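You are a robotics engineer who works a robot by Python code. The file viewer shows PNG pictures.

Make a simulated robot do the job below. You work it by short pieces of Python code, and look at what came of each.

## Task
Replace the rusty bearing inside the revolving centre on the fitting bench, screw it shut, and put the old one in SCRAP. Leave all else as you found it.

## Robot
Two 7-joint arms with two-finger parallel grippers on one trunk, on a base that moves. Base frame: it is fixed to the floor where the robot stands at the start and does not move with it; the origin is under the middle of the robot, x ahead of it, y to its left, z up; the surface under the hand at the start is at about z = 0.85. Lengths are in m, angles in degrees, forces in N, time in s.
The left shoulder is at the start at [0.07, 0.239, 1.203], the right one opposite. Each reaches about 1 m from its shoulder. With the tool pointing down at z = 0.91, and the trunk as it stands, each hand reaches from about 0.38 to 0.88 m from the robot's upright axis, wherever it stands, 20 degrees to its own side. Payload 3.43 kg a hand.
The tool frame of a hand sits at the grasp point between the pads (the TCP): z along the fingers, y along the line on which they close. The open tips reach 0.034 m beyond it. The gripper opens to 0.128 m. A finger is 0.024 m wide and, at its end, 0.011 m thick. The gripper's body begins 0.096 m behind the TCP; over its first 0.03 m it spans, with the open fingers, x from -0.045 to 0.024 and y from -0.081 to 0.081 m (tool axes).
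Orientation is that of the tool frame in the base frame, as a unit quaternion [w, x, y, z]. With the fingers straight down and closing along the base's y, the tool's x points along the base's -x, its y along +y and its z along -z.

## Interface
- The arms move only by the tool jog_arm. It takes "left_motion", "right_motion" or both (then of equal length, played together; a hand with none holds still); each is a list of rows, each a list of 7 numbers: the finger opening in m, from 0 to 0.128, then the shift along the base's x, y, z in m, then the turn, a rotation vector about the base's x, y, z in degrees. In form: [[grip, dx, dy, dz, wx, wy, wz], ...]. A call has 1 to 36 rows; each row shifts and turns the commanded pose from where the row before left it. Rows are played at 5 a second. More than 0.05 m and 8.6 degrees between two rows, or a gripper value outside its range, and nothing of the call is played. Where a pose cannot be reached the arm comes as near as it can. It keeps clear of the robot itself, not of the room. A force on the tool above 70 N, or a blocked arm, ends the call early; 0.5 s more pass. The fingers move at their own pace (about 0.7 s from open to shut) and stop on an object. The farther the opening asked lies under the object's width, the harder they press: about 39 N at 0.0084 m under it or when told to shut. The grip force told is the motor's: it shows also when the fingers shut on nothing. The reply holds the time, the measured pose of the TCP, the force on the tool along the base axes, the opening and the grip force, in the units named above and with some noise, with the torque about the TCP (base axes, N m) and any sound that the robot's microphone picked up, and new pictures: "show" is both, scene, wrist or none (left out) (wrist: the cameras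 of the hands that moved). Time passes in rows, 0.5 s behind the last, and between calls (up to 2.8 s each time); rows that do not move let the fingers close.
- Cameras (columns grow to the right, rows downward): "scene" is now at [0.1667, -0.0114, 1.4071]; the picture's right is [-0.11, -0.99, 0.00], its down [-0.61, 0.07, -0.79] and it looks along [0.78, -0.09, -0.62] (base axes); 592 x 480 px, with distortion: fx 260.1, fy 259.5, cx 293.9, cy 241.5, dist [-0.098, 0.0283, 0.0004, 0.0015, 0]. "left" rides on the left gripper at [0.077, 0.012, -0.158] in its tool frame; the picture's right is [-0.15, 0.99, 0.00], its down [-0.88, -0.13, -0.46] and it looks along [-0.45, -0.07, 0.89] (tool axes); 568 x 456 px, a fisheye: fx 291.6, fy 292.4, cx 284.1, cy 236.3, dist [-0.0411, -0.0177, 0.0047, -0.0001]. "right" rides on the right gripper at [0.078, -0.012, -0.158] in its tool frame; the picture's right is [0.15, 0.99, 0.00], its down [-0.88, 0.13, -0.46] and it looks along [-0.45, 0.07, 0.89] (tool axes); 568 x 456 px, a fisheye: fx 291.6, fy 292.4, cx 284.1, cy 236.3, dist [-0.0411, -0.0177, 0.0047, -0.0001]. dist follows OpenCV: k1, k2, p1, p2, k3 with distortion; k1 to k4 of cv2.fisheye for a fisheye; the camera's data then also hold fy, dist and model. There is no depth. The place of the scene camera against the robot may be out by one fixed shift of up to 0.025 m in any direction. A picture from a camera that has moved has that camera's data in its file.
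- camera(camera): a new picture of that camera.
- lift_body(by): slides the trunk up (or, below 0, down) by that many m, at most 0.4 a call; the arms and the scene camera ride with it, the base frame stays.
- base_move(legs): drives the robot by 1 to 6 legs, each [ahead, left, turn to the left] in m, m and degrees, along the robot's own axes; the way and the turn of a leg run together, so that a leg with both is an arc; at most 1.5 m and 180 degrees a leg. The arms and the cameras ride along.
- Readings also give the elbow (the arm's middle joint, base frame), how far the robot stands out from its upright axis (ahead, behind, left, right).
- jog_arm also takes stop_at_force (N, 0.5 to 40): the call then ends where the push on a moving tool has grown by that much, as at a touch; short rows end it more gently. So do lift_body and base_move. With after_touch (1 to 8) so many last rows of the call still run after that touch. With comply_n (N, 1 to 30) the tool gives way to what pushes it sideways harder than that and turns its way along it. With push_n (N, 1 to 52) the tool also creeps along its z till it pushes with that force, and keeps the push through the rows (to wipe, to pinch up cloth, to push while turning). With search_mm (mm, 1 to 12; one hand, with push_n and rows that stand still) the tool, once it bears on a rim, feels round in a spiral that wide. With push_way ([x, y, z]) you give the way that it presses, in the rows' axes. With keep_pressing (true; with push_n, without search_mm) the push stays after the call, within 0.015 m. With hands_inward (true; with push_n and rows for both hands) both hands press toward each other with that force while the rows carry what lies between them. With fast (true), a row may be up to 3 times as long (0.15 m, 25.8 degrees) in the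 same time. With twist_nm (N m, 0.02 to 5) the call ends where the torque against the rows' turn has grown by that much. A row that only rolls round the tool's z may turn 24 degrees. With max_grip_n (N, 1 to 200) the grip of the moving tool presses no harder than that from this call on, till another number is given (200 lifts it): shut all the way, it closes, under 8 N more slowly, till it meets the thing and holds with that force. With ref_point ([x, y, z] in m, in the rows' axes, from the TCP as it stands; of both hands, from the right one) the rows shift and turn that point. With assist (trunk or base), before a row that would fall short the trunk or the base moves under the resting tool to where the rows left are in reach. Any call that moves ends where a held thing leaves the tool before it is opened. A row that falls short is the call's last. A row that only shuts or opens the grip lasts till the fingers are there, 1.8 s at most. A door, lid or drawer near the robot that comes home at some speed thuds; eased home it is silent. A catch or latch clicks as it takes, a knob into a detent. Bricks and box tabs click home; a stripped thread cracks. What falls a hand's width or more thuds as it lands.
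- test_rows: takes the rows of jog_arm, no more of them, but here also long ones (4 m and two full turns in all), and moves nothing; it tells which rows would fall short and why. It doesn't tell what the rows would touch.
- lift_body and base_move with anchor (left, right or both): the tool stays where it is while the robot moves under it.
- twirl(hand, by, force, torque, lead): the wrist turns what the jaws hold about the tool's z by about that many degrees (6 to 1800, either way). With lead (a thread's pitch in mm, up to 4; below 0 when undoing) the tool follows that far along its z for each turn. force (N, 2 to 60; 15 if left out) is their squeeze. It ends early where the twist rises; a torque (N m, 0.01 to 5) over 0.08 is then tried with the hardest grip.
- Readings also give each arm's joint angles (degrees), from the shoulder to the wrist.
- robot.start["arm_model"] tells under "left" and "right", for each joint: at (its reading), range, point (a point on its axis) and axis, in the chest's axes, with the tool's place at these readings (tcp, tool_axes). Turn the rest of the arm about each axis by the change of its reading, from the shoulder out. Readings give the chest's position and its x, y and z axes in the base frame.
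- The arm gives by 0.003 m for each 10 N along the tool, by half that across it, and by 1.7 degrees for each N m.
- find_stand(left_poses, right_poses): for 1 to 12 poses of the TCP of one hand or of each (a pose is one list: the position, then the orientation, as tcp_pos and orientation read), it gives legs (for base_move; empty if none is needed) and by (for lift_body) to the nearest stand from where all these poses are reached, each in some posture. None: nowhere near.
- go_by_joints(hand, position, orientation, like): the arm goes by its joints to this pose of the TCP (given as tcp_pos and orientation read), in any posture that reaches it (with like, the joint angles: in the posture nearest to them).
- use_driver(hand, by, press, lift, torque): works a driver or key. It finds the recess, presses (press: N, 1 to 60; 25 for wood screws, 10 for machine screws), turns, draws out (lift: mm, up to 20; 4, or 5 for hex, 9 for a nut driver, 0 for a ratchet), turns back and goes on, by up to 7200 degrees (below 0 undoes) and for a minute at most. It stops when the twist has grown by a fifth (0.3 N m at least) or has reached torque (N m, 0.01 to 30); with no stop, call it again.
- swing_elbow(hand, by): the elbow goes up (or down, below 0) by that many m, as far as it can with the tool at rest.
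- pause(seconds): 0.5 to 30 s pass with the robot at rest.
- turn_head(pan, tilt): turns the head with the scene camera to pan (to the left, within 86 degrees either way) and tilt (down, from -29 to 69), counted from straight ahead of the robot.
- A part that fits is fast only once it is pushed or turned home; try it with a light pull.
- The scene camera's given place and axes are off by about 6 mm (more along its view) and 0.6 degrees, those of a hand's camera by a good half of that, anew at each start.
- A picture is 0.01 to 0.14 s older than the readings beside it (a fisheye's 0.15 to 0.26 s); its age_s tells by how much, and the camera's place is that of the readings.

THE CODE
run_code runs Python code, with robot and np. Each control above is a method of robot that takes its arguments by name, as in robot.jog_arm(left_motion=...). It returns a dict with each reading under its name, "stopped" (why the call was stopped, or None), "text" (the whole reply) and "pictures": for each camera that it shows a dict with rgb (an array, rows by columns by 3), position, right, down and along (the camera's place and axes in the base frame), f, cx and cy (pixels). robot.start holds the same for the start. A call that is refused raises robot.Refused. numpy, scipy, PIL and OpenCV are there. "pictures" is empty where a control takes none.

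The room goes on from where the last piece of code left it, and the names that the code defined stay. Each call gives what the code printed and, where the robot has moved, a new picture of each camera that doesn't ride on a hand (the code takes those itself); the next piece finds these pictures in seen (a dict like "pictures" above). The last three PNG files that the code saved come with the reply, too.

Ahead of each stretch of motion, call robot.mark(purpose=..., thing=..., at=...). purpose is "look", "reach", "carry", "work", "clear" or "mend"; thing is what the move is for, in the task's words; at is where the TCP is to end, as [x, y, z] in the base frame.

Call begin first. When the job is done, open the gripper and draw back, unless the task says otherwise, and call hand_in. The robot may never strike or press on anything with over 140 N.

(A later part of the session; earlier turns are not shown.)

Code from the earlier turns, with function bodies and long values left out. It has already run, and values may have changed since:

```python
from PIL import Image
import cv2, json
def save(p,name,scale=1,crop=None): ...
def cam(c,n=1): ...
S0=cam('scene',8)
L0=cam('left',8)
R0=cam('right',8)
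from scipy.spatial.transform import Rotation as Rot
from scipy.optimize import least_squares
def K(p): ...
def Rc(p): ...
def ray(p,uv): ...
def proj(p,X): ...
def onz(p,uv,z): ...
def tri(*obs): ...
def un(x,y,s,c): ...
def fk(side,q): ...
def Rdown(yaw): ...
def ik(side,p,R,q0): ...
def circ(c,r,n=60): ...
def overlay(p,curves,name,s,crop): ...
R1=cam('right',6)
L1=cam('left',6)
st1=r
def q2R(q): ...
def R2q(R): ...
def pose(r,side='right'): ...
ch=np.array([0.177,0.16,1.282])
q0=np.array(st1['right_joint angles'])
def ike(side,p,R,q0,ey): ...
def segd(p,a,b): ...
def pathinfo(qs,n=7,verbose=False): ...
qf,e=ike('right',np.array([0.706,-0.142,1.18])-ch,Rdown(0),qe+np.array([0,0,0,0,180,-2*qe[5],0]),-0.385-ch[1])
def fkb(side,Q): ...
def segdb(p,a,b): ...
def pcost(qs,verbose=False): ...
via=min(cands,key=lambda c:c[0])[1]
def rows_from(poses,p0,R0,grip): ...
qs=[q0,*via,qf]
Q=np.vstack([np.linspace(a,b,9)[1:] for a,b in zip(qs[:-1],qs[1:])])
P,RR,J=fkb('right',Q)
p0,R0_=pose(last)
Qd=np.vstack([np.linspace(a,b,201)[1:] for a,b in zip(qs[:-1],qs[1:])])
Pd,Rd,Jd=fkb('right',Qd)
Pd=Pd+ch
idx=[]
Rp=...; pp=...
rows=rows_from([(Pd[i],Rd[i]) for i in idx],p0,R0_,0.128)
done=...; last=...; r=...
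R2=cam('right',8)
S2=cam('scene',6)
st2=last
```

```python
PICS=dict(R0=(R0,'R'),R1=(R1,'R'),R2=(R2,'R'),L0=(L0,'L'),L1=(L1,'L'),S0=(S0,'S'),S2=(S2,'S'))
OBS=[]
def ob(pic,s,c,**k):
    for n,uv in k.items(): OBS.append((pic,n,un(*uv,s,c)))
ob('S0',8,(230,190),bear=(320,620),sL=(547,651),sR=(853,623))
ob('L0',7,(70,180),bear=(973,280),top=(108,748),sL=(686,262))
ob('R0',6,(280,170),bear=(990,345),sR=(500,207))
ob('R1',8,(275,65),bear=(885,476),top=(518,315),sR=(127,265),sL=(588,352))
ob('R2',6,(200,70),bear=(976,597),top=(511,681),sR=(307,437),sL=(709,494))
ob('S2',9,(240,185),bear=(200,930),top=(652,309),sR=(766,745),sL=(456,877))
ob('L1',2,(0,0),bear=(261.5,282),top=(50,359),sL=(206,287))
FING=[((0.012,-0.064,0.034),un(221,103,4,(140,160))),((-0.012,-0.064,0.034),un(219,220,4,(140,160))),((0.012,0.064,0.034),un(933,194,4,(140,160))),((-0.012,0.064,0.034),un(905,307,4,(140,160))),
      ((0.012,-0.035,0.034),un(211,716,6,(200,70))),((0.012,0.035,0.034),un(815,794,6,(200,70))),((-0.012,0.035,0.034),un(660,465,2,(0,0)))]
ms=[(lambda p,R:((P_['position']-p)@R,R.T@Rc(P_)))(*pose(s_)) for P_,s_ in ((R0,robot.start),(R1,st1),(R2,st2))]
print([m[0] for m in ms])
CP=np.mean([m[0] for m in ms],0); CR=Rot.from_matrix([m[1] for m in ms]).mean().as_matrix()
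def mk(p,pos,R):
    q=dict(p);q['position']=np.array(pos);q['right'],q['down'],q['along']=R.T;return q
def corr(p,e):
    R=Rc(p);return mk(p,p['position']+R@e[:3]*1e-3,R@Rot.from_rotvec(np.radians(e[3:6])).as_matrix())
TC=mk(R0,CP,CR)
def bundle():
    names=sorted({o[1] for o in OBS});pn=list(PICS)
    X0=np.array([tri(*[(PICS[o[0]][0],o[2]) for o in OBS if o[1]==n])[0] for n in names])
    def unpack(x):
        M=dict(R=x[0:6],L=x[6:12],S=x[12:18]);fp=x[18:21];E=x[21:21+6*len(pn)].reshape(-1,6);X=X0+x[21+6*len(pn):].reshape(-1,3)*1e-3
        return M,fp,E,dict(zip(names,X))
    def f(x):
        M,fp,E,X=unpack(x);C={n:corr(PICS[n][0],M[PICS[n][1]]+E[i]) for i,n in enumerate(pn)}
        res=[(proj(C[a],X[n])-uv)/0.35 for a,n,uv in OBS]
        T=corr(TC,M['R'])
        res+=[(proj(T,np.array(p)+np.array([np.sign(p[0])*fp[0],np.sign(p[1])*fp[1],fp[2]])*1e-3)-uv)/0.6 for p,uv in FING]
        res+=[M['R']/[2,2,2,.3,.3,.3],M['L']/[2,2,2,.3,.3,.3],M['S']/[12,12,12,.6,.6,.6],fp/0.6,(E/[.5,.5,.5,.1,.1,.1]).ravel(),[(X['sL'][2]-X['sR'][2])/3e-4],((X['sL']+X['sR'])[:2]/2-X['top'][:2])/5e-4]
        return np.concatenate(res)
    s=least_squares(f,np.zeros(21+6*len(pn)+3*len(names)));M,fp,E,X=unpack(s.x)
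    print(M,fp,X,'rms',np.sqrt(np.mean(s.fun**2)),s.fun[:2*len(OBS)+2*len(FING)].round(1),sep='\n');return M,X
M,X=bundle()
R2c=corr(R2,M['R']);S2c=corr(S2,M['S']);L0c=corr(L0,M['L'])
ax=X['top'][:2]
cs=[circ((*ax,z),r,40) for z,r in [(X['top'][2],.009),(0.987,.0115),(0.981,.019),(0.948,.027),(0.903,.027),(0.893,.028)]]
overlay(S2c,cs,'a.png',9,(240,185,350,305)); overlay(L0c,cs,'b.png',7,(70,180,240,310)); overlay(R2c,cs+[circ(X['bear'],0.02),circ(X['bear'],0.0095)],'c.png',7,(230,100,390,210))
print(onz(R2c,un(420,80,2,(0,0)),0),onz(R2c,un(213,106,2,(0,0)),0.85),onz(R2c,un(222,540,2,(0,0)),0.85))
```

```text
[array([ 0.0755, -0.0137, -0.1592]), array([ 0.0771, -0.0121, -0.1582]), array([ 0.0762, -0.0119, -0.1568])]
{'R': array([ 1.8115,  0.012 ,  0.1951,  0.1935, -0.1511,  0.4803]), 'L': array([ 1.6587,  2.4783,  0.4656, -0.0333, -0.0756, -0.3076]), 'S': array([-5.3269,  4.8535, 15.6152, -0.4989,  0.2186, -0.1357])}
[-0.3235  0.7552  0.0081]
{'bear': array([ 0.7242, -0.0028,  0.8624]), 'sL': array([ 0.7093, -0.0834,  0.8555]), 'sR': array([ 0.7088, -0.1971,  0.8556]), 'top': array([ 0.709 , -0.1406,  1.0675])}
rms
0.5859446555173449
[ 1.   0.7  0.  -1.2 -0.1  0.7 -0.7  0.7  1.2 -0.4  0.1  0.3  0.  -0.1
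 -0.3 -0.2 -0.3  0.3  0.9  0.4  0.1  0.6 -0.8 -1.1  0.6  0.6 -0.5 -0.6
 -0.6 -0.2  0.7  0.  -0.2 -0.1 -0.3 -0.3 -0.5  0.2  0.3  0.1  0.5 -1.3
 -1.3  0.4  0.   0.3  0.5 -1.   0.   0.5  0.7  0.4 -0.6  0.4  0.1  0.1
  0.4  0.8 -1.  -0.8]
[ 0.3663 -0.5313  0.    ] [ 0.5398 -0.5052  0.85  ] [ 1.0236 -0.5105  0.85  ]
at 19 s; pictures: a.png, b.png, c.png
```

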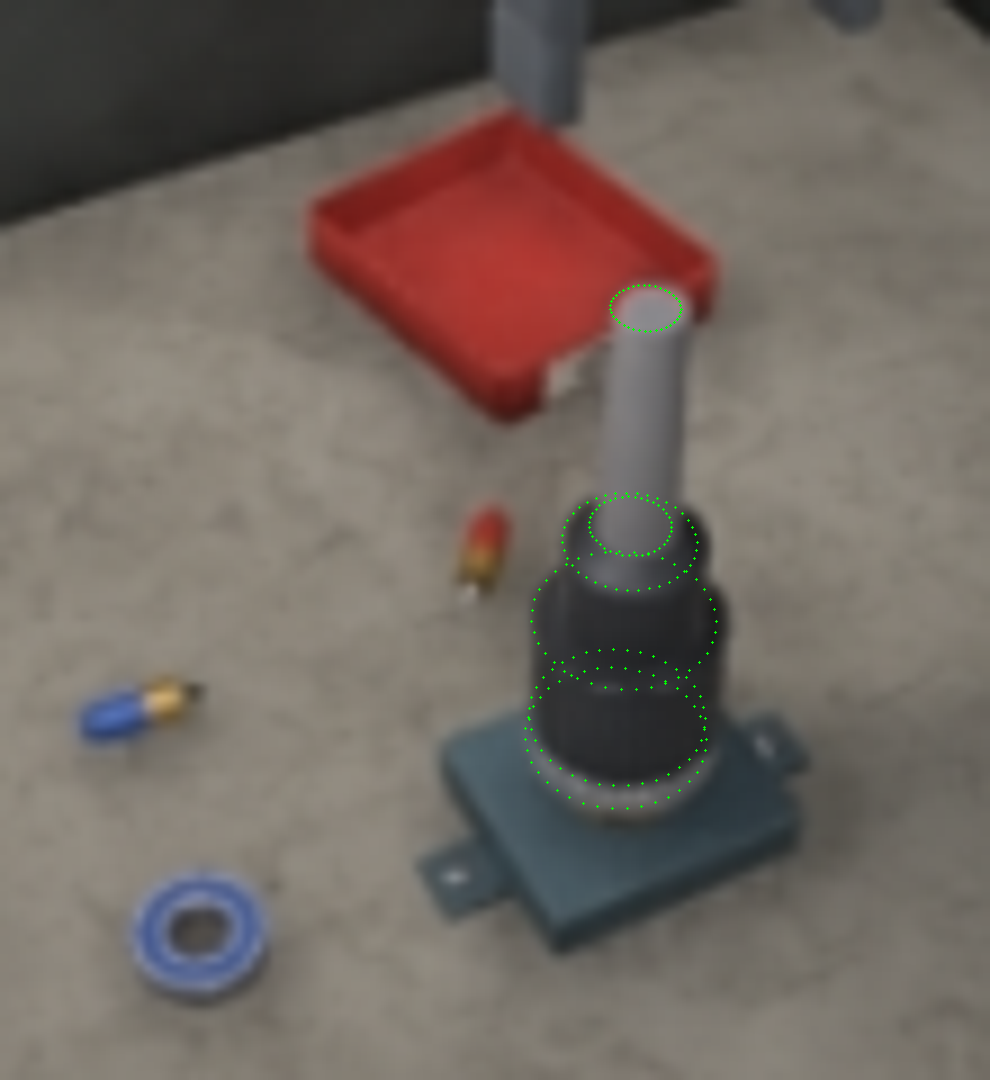

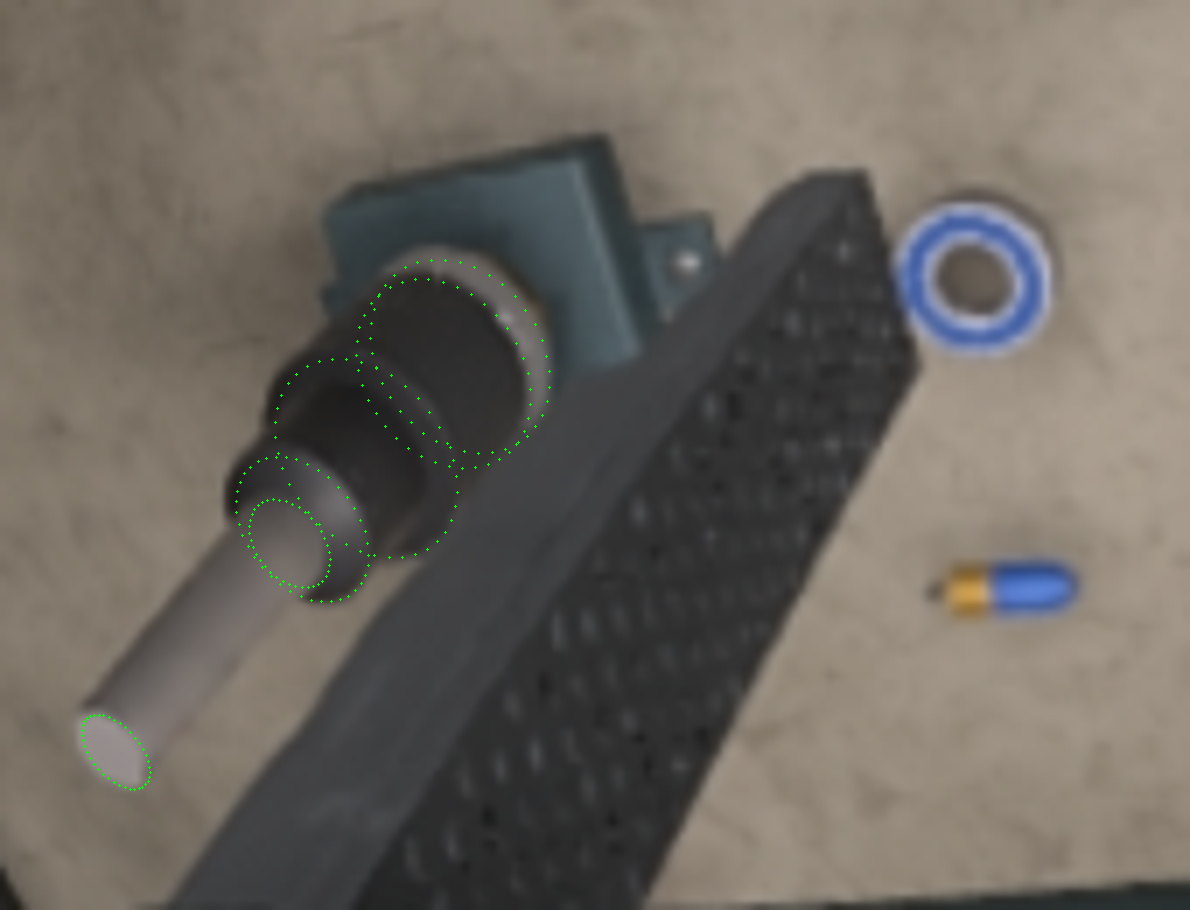

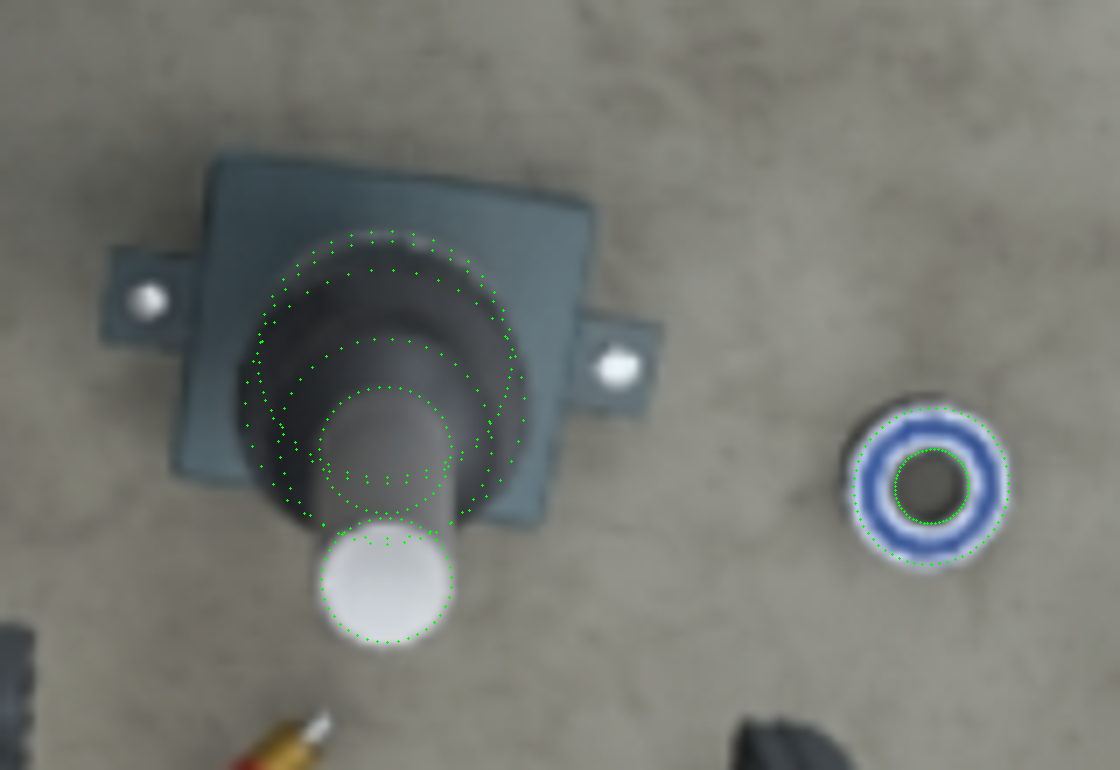

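```python
cp=np.array([0.706,-0.142,1.181]); cR=Rdown(0); LOG=[]
def brief(r):
    p,R=pose(r)
    print('t',r['t'],'stop',r['stopped'],'p',p,'dp_mm',((p-cp)*1e3).round(1),'dR',np.degrees(Rot.from_matrix(R@cR.T).as_rotvec()).round(2),'F',r['right_contact_force'],'T',r['right_torque'],'w',r['right_width'],'g',r['right_grip_force'],'el',r['right_elbow'])
    std=set(robot.start)|{"right joints allow a turn about the tool's z of"}
    for k in r:
        if k not in std: print('   ',k,':',r[k])
def seg(pa,Ra,pb,Rb,step=0.04,ang=8.0,n=None):
    rv=Rot.from_matrix(Rb@Ra.T).as_rotvec()
    n=n or max(1,int(np.ceil(max(np.linalg.norm(pb-pa)/step,np.degrees(np.linalg.norm(rv))/ang)-1e-6)))
    return [(pa+(pb-pa)*k/n,Rot.from_rotvec(rv*k/n).as_matrix()@Ra) for k in range(1,n+1)]
def go(wps,hold=0,**kw):
    """wps: list of (pos, R or None, grip, step)"""
    global cp,cR,last
    rows=[];p,R=cp,cR
    for P_,R_,g,st in wps:
        P_=np.array(P_,float);R_=R if R_ is None else R_
        rows+=rows_from(seg(p,R,P_,R_,st),p,R,g);p,R=P_,R_
    rows+=[[rows[-1][0],0,0,0,0,0,0]]*hold
    r=robot.jog_arm(right_motion=rows,**kw);last=r
    if r['stopped'] or 'push_n' in kw or 'comply_n' in kw:
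        cp,cR=p,R; brief(r); cp=pose(r)[0]
    else:
        cp,cR=p,R; LOG.append((cp.copy(),cR.copy(),*pose(r))); brief(r)
    return r
print(robot.swing_elbow(hand='right',by=0.12)['right_elbow'])
r=go([([0.709,-0.1406,1.075],None,0.066,0.03)],hold=1)
print(r['right_joint angles'])
R3=cam('right',8);st3=r;c3=(cp.copy(),cR.copy())
save(R3,'a.png',6,(200,100,440,260))
```

```text
[0.4769, -0.3965, 1.454]
t 22.2 stop None p [ 0.7058 -0.1422  1.0745] dp_mm [-3.2 -1.6 -0.5] dR [ 0.11 -0.11  0.23] F [-0.1, 0.7, 0.6] T [0.0, 0.0, 0.01] w 0.0663 g 0.1 el [0.5002, -0.3945, 1.4107]
[119.6, 51.1, -125.3, 116.4, 101.4, -72.0, 57.6]
at 22 s; pictures: scene, a.png
```

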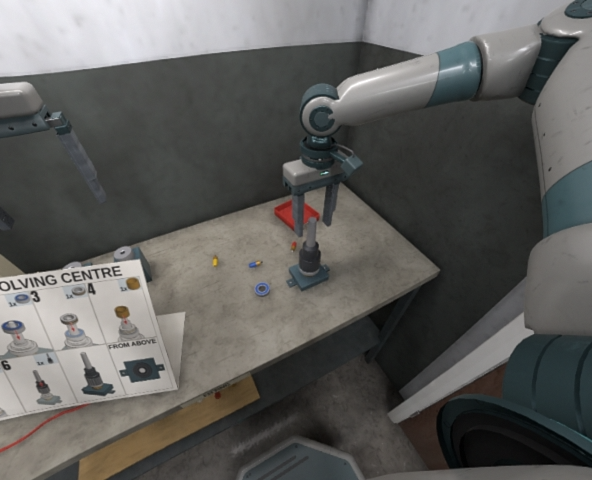

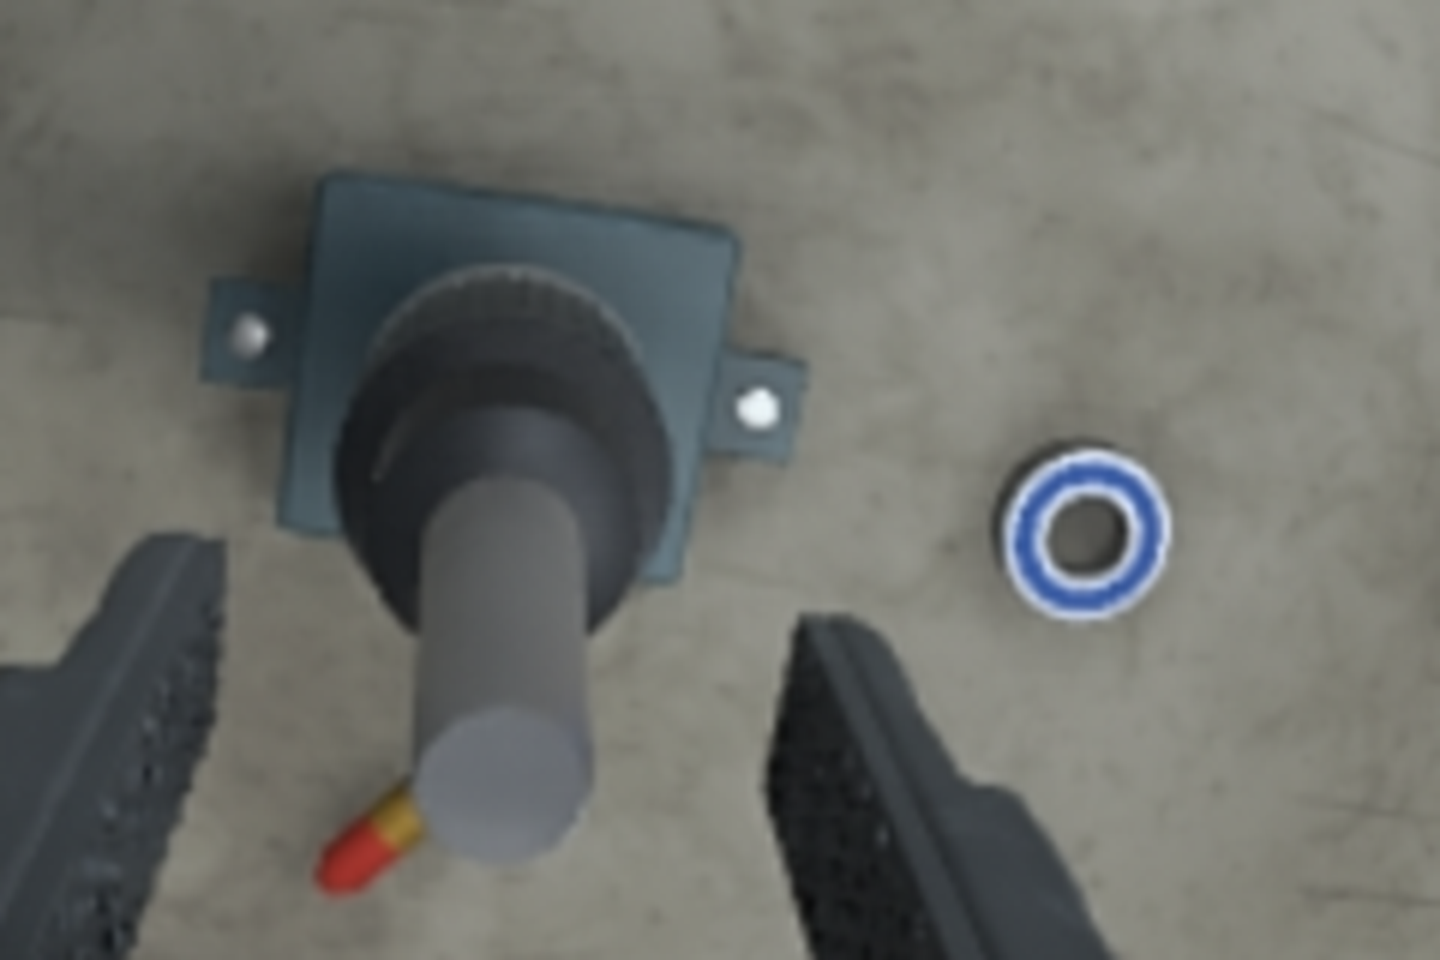

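```python
rs=[robot.pause(seconds=0.5) for i in range(3)]+[st3]
for r in rs: print(r['right_tcp_pos'],r['right_orientation'],r['right_contact_force'],r['right_torque'])
pm=np.mean([pose(r)[0] for r in rs],0);Rm=Rot.from_matrix([pose(r)[1] for r in rs]).mean().as_matrix()
R3b=cam('right',2)
print(pm,(R3['position']-pm)@Rm,(R3b['position']-pm)@Rm,R3['position'],R3b['position'])
CP=np.array([0.0775,-0.0118,-0.158]);TC=mk(R0,CP,CR)
def at(p,pos,R): return mk(p,pos+R@CP,R@CR)
PICS['R3']=(at(R3,pm,Rm),'R')
ob('R3',6,(200,100),bear=(1086,535),top=(504,785),sR=(249,335),sL=(757,408))
FING+=[((0.012,-0.0331,0.034),un(227,540,6,(200,100))),((0.012,0.0331,0.034),un(800,614,6,(200,100))),((-0.012,0.0331,0.034),un(764,783,6,(200,100)))]
M,X=bundle()
R3c=corr(PICS['R3'][0],M['R']);print(onz(R3c,un(504,785,6,(200,100)),X['top'][2]))
```

```text
[0.7059, -0.1423, 1.0744] [0.001, -0.002, 1.0, 0.001] [-0.3, -0.2, 0.0] [0.0, 0.0, 0.01]
[0.706, -0.1424, 1.0744] [0.001, -0.002, 1.0, 0.001] [-0.3, -0.1, -0.1] [-0.02, 0.0, -0.01]
[0.7061, -0.1424, 1.0745] [0.001, -0.002, 1.0, 0.001] [-1.1, 0.5, 0.0] [0.01, -0.01, -0.02]
[0.7058, -0.1422, 1.0745] [0.001, -0.002, 1.0, 0.001] [-0.1, 0.7, 0.6] [0.0, 0.0, 0.01]
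[ 0.7059 -0.1423  1.0745] [ 0.0763 -0.0103 -0.1583] [ 0.0761 -0.0104 -0.1583] [ 0.6294 -0.1532  1.2326] [ 0.6296 -0.1533  1.2326]
{'R': array([ 1.1792,  1.6457,  0.0963,  0.3109, -0.2237,  0.4989]), 'L': array([ 1.4831,  2.2836,  1.3711, -0.0493, -0.0365, -0.3468]), 'S': array([-5.444 ,  6.1176, 15.4896, -0.4334,  0.2485, -0.1331])}
[-0.443   0.8675 -0.0035]
{'bear': array([ 0.7249, -0.0031,  0.8608]), 'sL': array([ 0.7102, -0.084 ,  0.8537]), 'sR': array([ 0.7096, -0.1981,  0.8538]), 'top': array([ 0.71  , -0.1414,  1.0658])}
rms
0.6300593657515365
[ 0.9  0.8  0.1 -1.2  0.   0.7 -0.7  0.7  1.4 -0.5 -0.1  0.5  0.3 -0.3
 -0.6 -0.3  0.   0.1  0.3  0.1  0.3  0.9 -0.8 -0.8  0.8  0.6 -0.7 -1.6
 -0.3  0.3  0.6  0.5 -0.3 -0.1 -0.3 -0.2 -0.5  0.1  0.2  0.   0.5 -1.5
 -1.1  0.4 -0.   0.5 -0.6  0.4  0.4  0.8 -0.2 -0.6  0.3 -0.8  0.6 -0.9
  0.2 -0.   0.5  0.4 -0.6 -0.1  0.   0.2  0.4  0.8 -0.9 -1.3  0.  -0.4
  0.2  0.2 -0.3  1.7]
[ 0.7094 -0.1417  1.0658]
at 24 s; pictures: scene
```

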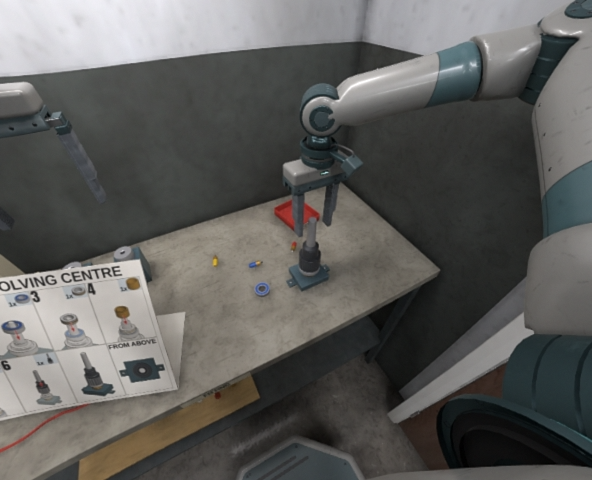

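```python
cp=pm.copy()
AX=np.array([0.7096,-0.1416])
robot.mark(purpose='reach',thing='housing of the revolving centre',at=[*AX,0.987])
r=go([([*AX,0.987],None,0.056,0.025)],hold=1)
R4=cam('right',8);st4=r;c4=(cp.copy(),cR.copy())
R4c=corr(at(R4,cp,cR),M['R'])
cs=[circ((*AX,z),r,60) for z,r in [(0.986,.012),(0.980,.02),(0.947,.028),(0.90,.028)]]+[X['sL'],X['sR'],X['bear']]
overlay(R4c,cs,'a.png',6,(190,110,400,300))
save(cam('scene',4),'b.png',9,(260,190,360,300))
save(cam('left',4),'c.png',8,(0,110,150,230))
```

```text
t 25.1 stop None p [ 0.7112 -0.1403  0.9886] dp_mm [1.6 1.3 1.6] dR [0.11 0.   0.23] F [-0.1, -0.3, -0.6] T [0.03, -0.03, 0.04] w 0.0559 g 0.1 el [0.5255, -0.395, 1.3536]
at 25 s; pictures: scene, a.png, b.png, c.png
```

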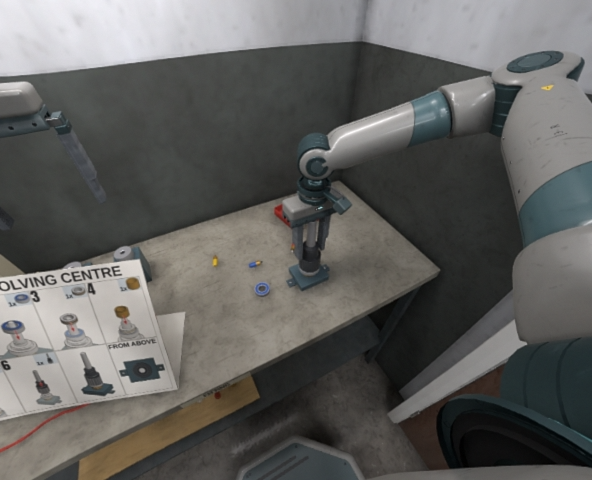

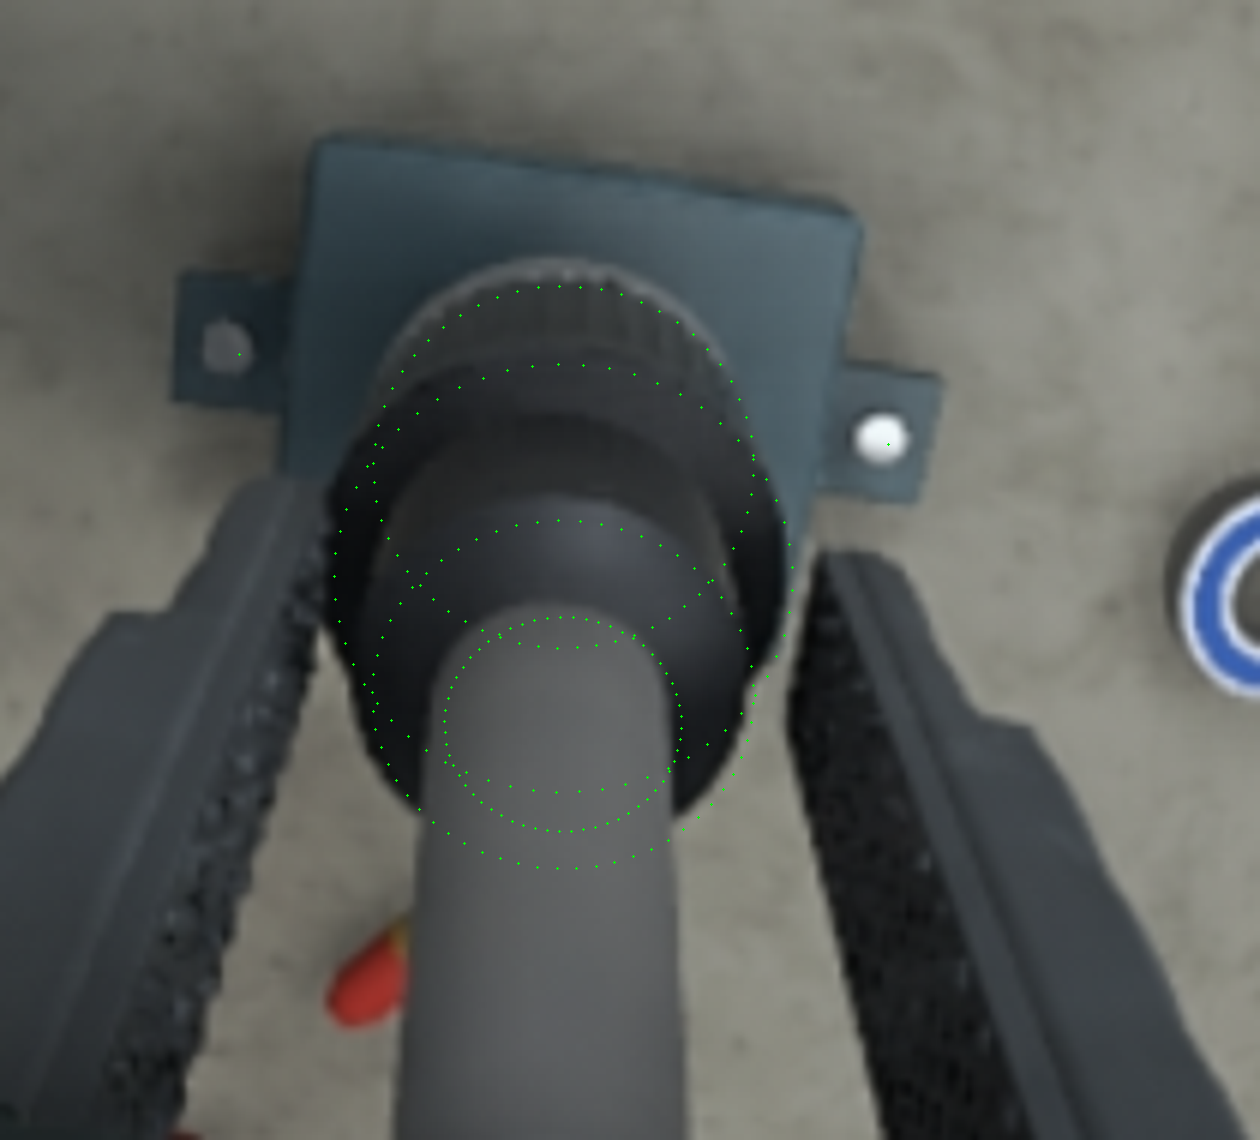

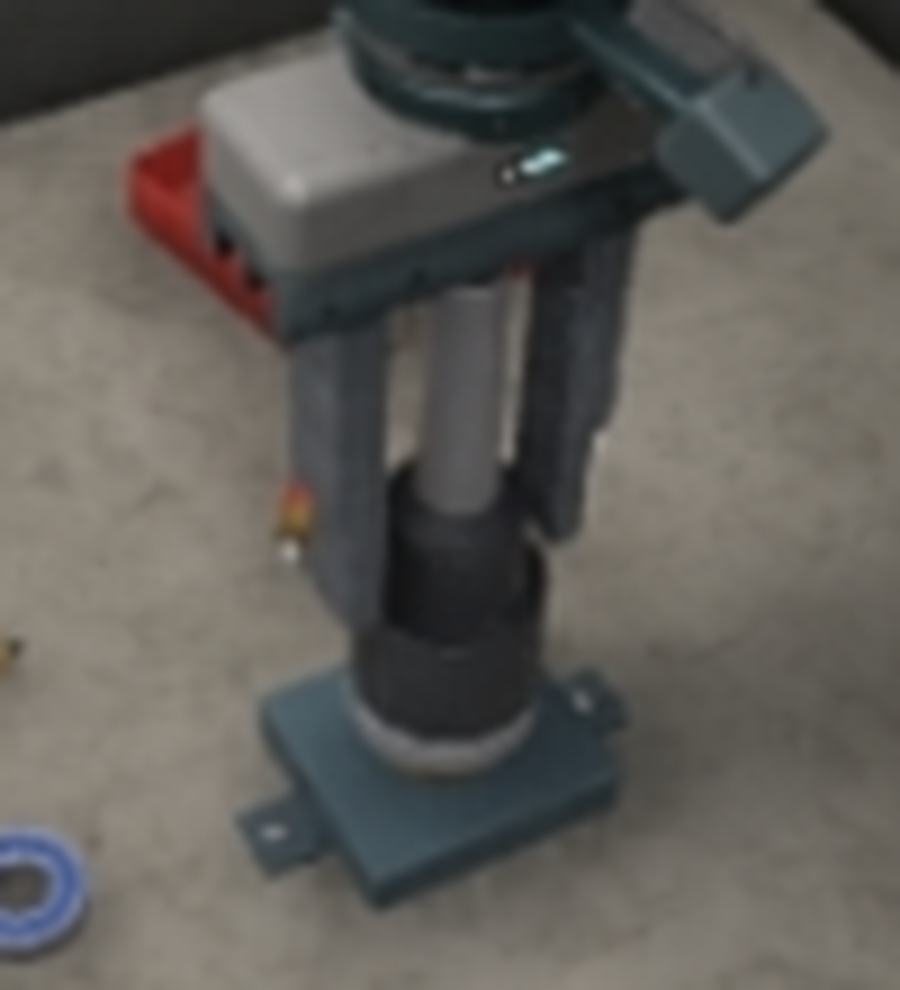

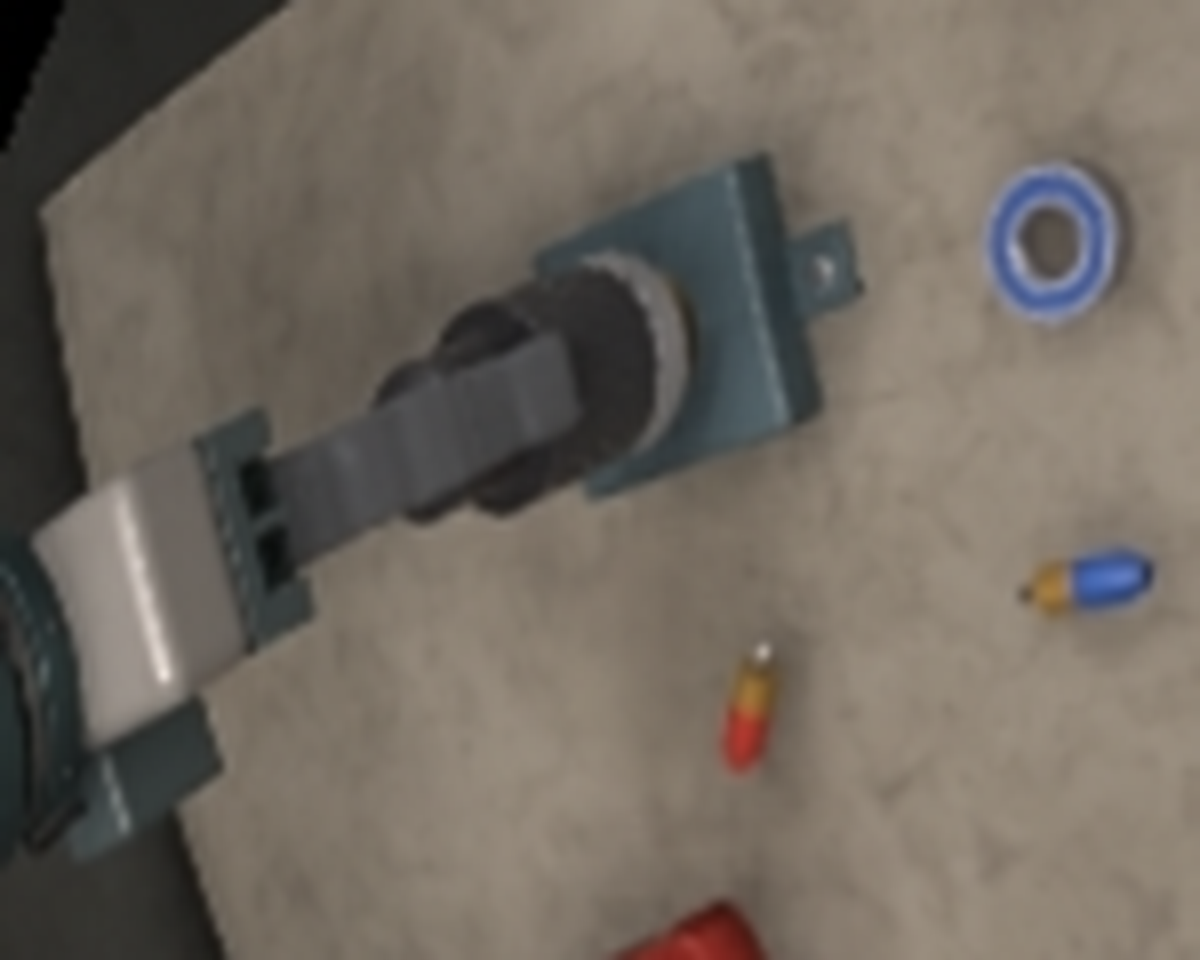

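```python
ZB=0.849
GX0,GY0,GS=0.54,-0.45,0.001
gx,gy=np.meshgrid(GX0+GS*np.arange(520),GY0+GS*np.arange(650),indexing='ij')
GP=np.c_[gx.ravel(),gy.ravel(),np.full(gx.size,ZB)]
def ortho(c):
    uv=proj(c,GP).astype(np.float32).reshape(*gx.shape,2)
    return cv2.remap(c['rgb'].astype(np.float32),uv[...,0],uv[...,1],cv2.INTER_CUBIC)
def hp(o):
    g=o.mean(2); ok=(g>55)&(np.abs(o[...,0]-o[...,1])<0.09*g)&(o[...,0]-o[...,2]>0.025*g)&(o[...,0]-o[...,2]<0.22*g)
    l=np.log(np.maximum(g,5)); h=cv2.GaussianBlur(l,(0,0),1.3)-cv2.GaussianBlur(l,(0,0),4)
    ok=cv2.erode(cv2.medianBlur(ok.astype(np.uint8),5),np.ones((13,13),np.uint8))
    return h,ok
HW=14
GRID=[(i,j) for i in range(25,495,18) for j in range(25,625,18)]
def match(ref,c,S=7):
    h0,k0=ref;h,k=hp(ortho(c));out={}
    for i,j in GRID:
        if k0[i-HW:i+HW+1,j-HW:j+HW+1].mean()<1 or k[i-HW:i+HW+1,j-HW:j+HW+1].mean()<1: continue
        m=cv2.matchTemplate(h[i-HW-S:i+HW+S+1,j-HW-S:j+HW+S+1],h0[i-HW:i+HW+1,j-HW:j+HW+1],cv2.TM_CCOEFF_NORMED)
        a,b=np.unravel_index(m.argmax(),m.shape)
        if m[a,b]<0.7 or a in(0,2*S) or b in(0,2*S): continue
        g=np.array([m[a+1,b]-m[a-1,b],m[a,b+1]-m[a,b-1]])/2
        hx=(m[a+1,b+1]-m[a+1,b-1]-m[a-1,b+1]+m[a-1,b-1])/4
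        H=np.array([[m[a+1,b]+m[a-1,b]-2*m[a,b],hx],[hx,m[a,b+1]+m[a,b-1]-2*m[a,b]]]);d=-np.linalg.solve(H,g)
        if np.abs(d).max()>1.2: continue
        out[(i,j)]=proj(c,[GX0+GS*(i+a-S+d[0]),GY0+GS*(j+b-S+d[1]),ZB])
    return out
R3c=corr(PICS['R3'][0],M['R']);R2c=corr(R2,M['R'])
REF=hp(ortho(R2c))
V={'R0':(R0,pose(robot.start)),'R1':(R1,pose(st1)),'R2':(R2,pose(st2)),'R3':(R3,(pm,Rm)),'R4':(R4,pose(st4))}
MT={n:match(REF,corr(v[0],M['R'])) for n,v in V.items()}
print({n:len(m) for n,m in MT.items()})
PT={k:np.array([GX0+GS*k[0],GY0+GS*k[1],ZB]) for k in GRID}
def pnp(c,m):
    P=np.array([PT[k] for k in m]);U=np.array(list(m.values()))
    s=least_squares(lambda e:np.r_[((proj(corr(c,e),P)-U)/0.3).ravel(),e/[5,5,5,.5,.5,.5]],np.zeros(6),loss='soft_l1')
    return corr(c,s.x),np.sqrt(np.mean(s.fun[:-6]**2))*0.3
def tcp_of(c):
    T=corr(TC,M['R']);R=Rc(c)@Rc(T).T;return c['position']-R@T['position'],R
for n,v in V.items():
    c,e=pnp(corr(v[0],M['R']),MT[n]);p,R=tcp_of(c)
    print(n,round(e,2),p,((p-v[1][0])*1e3).round(1),np.degrees(Rot.from_matrix(R@v[1][1].T).as_rotvec()).round(2))
Image.fromarray(np.clip(np.hstack([128+REF[0]*2000*REF[1],128+(lambda a:a[0]*a[1])(hp(ortho(corr(R4,M['R']))))*2000]),0,255).astype(np.uint8)).save('a.png')
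```

```text
{'R0': 420, 'R1': 501, 'R2': 519, 'R3': 434, 'R4': 391}
R0 0.08 [ 0.6256 -0.3578  1.1927] [ 2.7 -0.7  0.5] [-0.25  0.1   0.02]
R1 0.06 [ 0.7966 -0.1978  1.272 ] [ 2.7  0.9 -0.7] [-0.34  0.19  0.03]
R2 0.01 [ 0.7074 -0.1428  1.1809] [ 1.3 -0.1 -1.2] [ 0.06  0.01 -0.11]
R3 0.06 [ 0.7075 -0.1416  1.074 ] [ 1.6  0.7 -0.4] [-0.38  0.16 -0.15]
R4 0.09 [ 0.7123 -0.1402  0.9865] [ 1.1  0.1 -2.1] [-0.32  0.12 -0.12]
at 25 s; pictures: a.png
```

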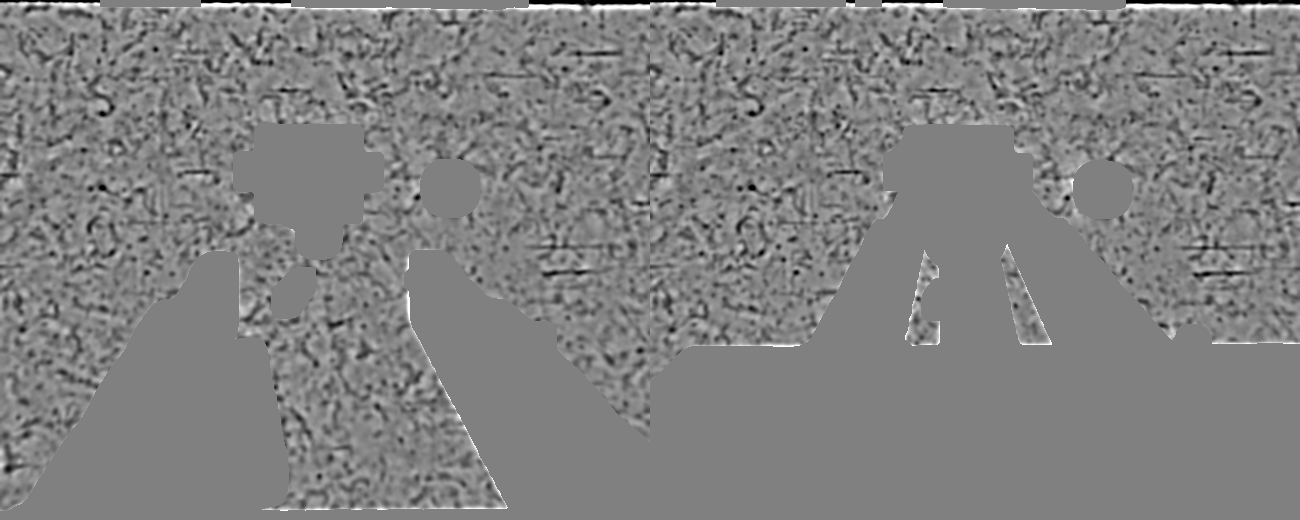

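```python
UV2={k:proj(R2c,PT[k]) for k in GRID}; KS=list(GRID); KI={k:i for i,k in enumerate(KS)}
D2=ray(R2c,np.array([UV2[k] for k in KS]))@Rc(R2c)
def bundle2(extra=None):
    global PT,CAM,ZBt
    vn=list(V);base={n:at(V[n][0],*V[n][1]) for n in vn}
    II={n:np.array([KI[k] for k in MT[n]]) for n in vn};UU={n:np.array(list(MT[n].values())) for n in vn}
    def unpack(x):
        m=x[:6];fp=x[6:9];zb=ZB+x[9]*1e-3;E=x[10:].reshape(-1,6);C={}
        for i,n in enumerate(vn):
            p,R=V[n][1];C[n]=corr(at(V[n][0],p+E[i,:3]*1e-3,Rot.from_rotvec(np.radians(E[i,3:])).as_matrix()@R),m)
        d=D2@Rc(C['R2']).T;o=C['R2']['position'];P=o+d*((zb-o[2])/d[:,2])[:,None]
        return m,fp,zb,E,C,P
    def f(x):
        m,fp,zb,E,C,P=unpack(x);T=corr(TC,m);res=[]
        for n in vn:
            if n!='R2':
                e=((proj(C[n],P[II[n]])-UU[n])/0.25).ravel();res.append(e/(1+e*e)**.25)
        res+=[(proj(T,np.array(p)+np.array([np.sign(p[0])*fp[0],np.sign(p[1])*fp[1],fp[2]])*1e-3)-uv)/0.6 for p,uv in FING]
        res+=[m/[2,2,2,.3,.3,.3],fp/0.6,(E/[.8,.8,.8,.15,.15,.15]).ravel()]
        return np.concatenate(res)
    s=least_squares(f,np.r_[M['R'],np.zeros(4+6*len(vn))]);m,fp,zb,E,C,P=unpack(s.x)
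    M['R']=m;PT=dict(zip(KS,P));CAM=C;ZBt=zb
    print('mount',m,'fp',fp,'zb',zb,'rms',np.sqrt(np.mean(s.fun**2)));print(E.round(2))
bundle2()
ob('R4',6,(190,110),sR=(227,346),sL=(881,438))
for n in ('top','bear','sL','sR'):
    X[n],e=tri(*[(CAM[a],uv) for a,b,uv in OBS if b==n and a in CAM]);print(n,X[n],e)
for n in CAM:
    p,R=tcp_of(CAM[n]);print(n,p,np.degrees(Rot.from_matrix(R@Rdown(0).T).as_rotvec()).round(2))
AX=X['top'][:2]
cs=[circ((*AX,z),r,60) for z,r in [(0.986,.012),(0.978,.02),(0.947,.028),(0.90,.028)]]+[X['sL'],X['sR'],X['bear']]
overlay(CAM['R4'],cs,'a.png',6,(190,110,400,300))
```

```text
mount [ 1.6437  1.7182  1.0311  0.3506 -0.3602  0.5799] fp [-0.4836  0.6626 -0.0161] zb 0.8503738167103879 rms 0.27004953051788416
[[ 0.84 -0.06  0.45 -0.04 -0.01  0.08]
 [ 0.08 -0.1  -0.21 -0.06  0.05  0.05]
 [-0.47 -0.65 -0.28  0.31 -0.07 -0.06]
 [-0.03  0.55  0.74 -0.16  0.08 -0.1 ]
 [-0.41  0.26 -0.7  -0.13  0.06 -0.08]]
top [ 0.7098 -0.1412  1.0657] [array([-0. ,  0.1]), array([ 0.2, -0.2]), array([-0.2,  0.2])]
bear [ 0.7247 -0.0034  0.8607] [array([ 0., -0.]), array([-0.1,  0. ]), array([-0., -0.]), array([0.1, 0.1])]
sL [ 0.7102 -0.0843  0.855 ] [array([-0.4, -0.2]), array([0. , 0.2]), array([0.4, 0.1]), array([ 0.1, -0.1])]
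sR [ 0.7086 -0.198   0.8569] [array([-0.1,  0.3]), array([0., 0.]), array([-0.3, -0.1]), array([ 0. , -0.1]), array([ 0.4, -0.4])]
R0 [ 0.6237 -0.3572  1.1926] [-0.04  0.1  -0.04]
R1 [ 0.794  -0.1988  1.2725] [-0.06  0.16 -0.06]
R2 [ 0.7056 -0.1433  1.1818] [ 0.2  -0.42  0.17]
R3 [ 0.7059 -0.1418  1.0752] [-0.05 -0.03  0.13]
R4 [ 0.7108 -0.14    0.9879] [-0.02  0.06  0.15]
at 25 s; pictures: a.png
```

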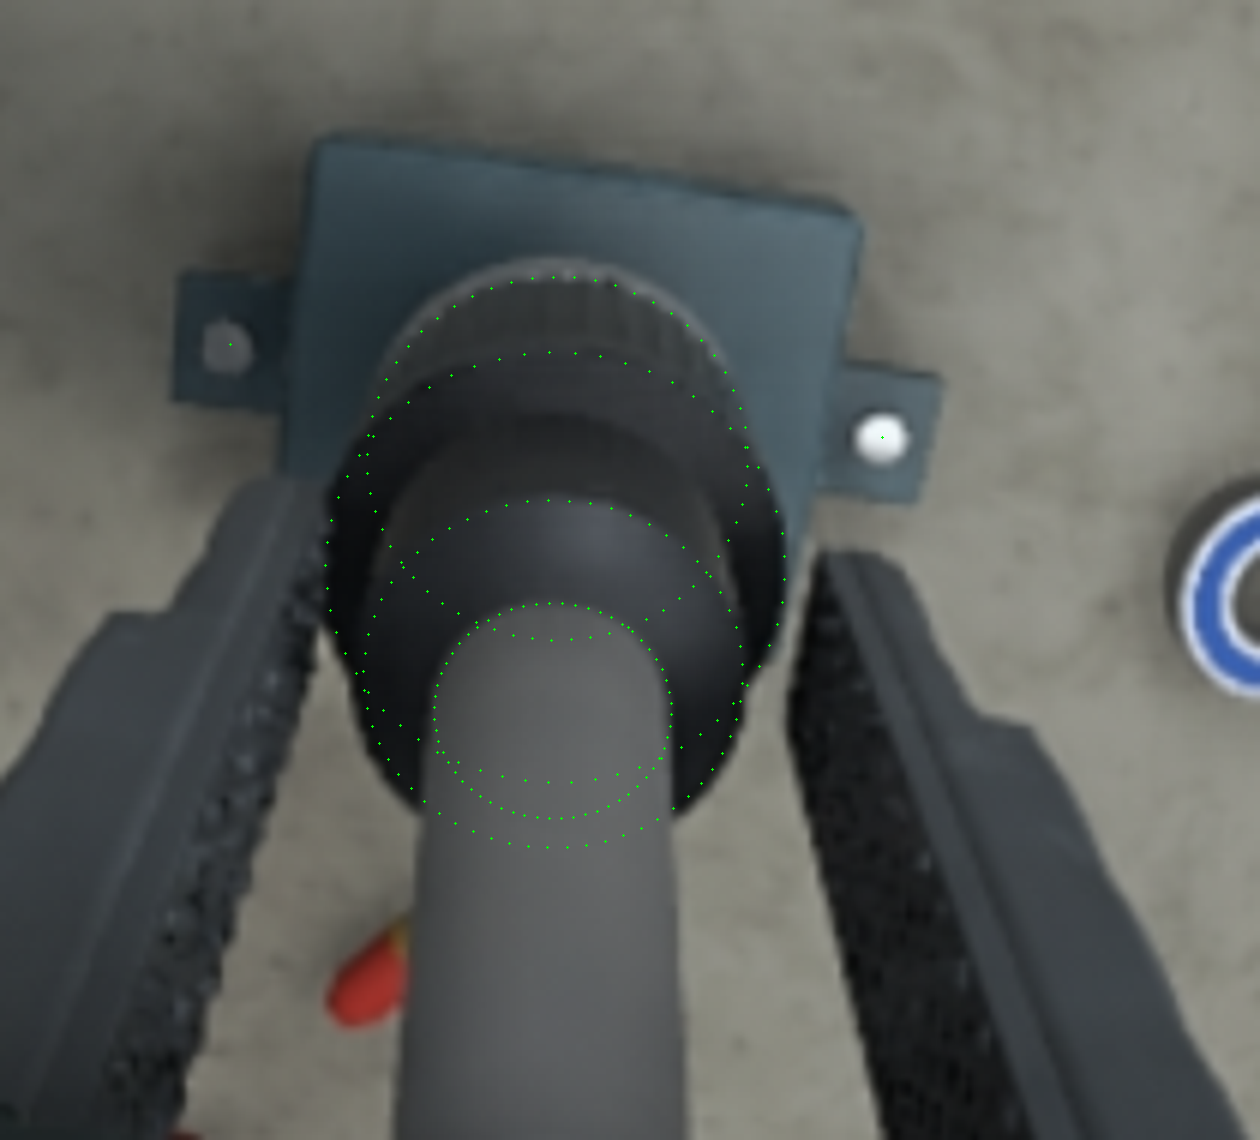

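```python
AX=np.array([0.7097,-0.1412])
def fix(name=None,n=6,use=True):
    global cp,cR
    pic=cam('right',n);pr=pose(last);c0=corr(at(pic,*pr),M['R']);m=match(REF,c0)
    c,e=pnp(c0,m);p,R=tcp_of(c)
    print('fix n',len(m),'rms',round(e,2),'p',p,'vs cmd',((p-cp)*1e3).round(1),'vs read',((p-pr[0])*1e3).round(1),'dR',np.degrees(Rot.from_matrix(R@cR.T).as_rotvec()).round(2))
    if name: V[name]=(pic,pr);MT[name]=m;CAM[name]=c
    if use and len(m)>40 and e<0.3: cp=p.copy()
    c['tcp']=(p,R)
    return c
cp=tcp_of(CAM['R4'])[0]
r=go([([*AX,0.987],None,0.046,0.025),([*AX,0.987],None,0.0,0.025)],hold=3)
c=fix('R5',use=False)
save(c,'a.png',5,(190,110,400,300))
```

```text
t 26.4 stop None p [ 0.7106 -0.1408  0.9885] dp_mm [0.9 0.4 1.5] dR [0.11 0.   0.23] F [2.3, -0.9, 2.1] T [-0.06, 0.05, 0.03] w 0.0418 g 39.1 el [0.5227, -0.3977, 1.3526]
    left_mean force : [0.21, -0.17, -0.08]
    right_mean force : [1.64, -0.97, 2.95]
fix n 390 rms 0.08 p [ 0.7107 -0.1414  0.9882] vs cmd [ 1.  -0.2  1.2] vs read [ 0.1 -0.6 -0.3] dR [-0.07 -0.01  0.13]
at 26 s; pictures: scene, a.png
```

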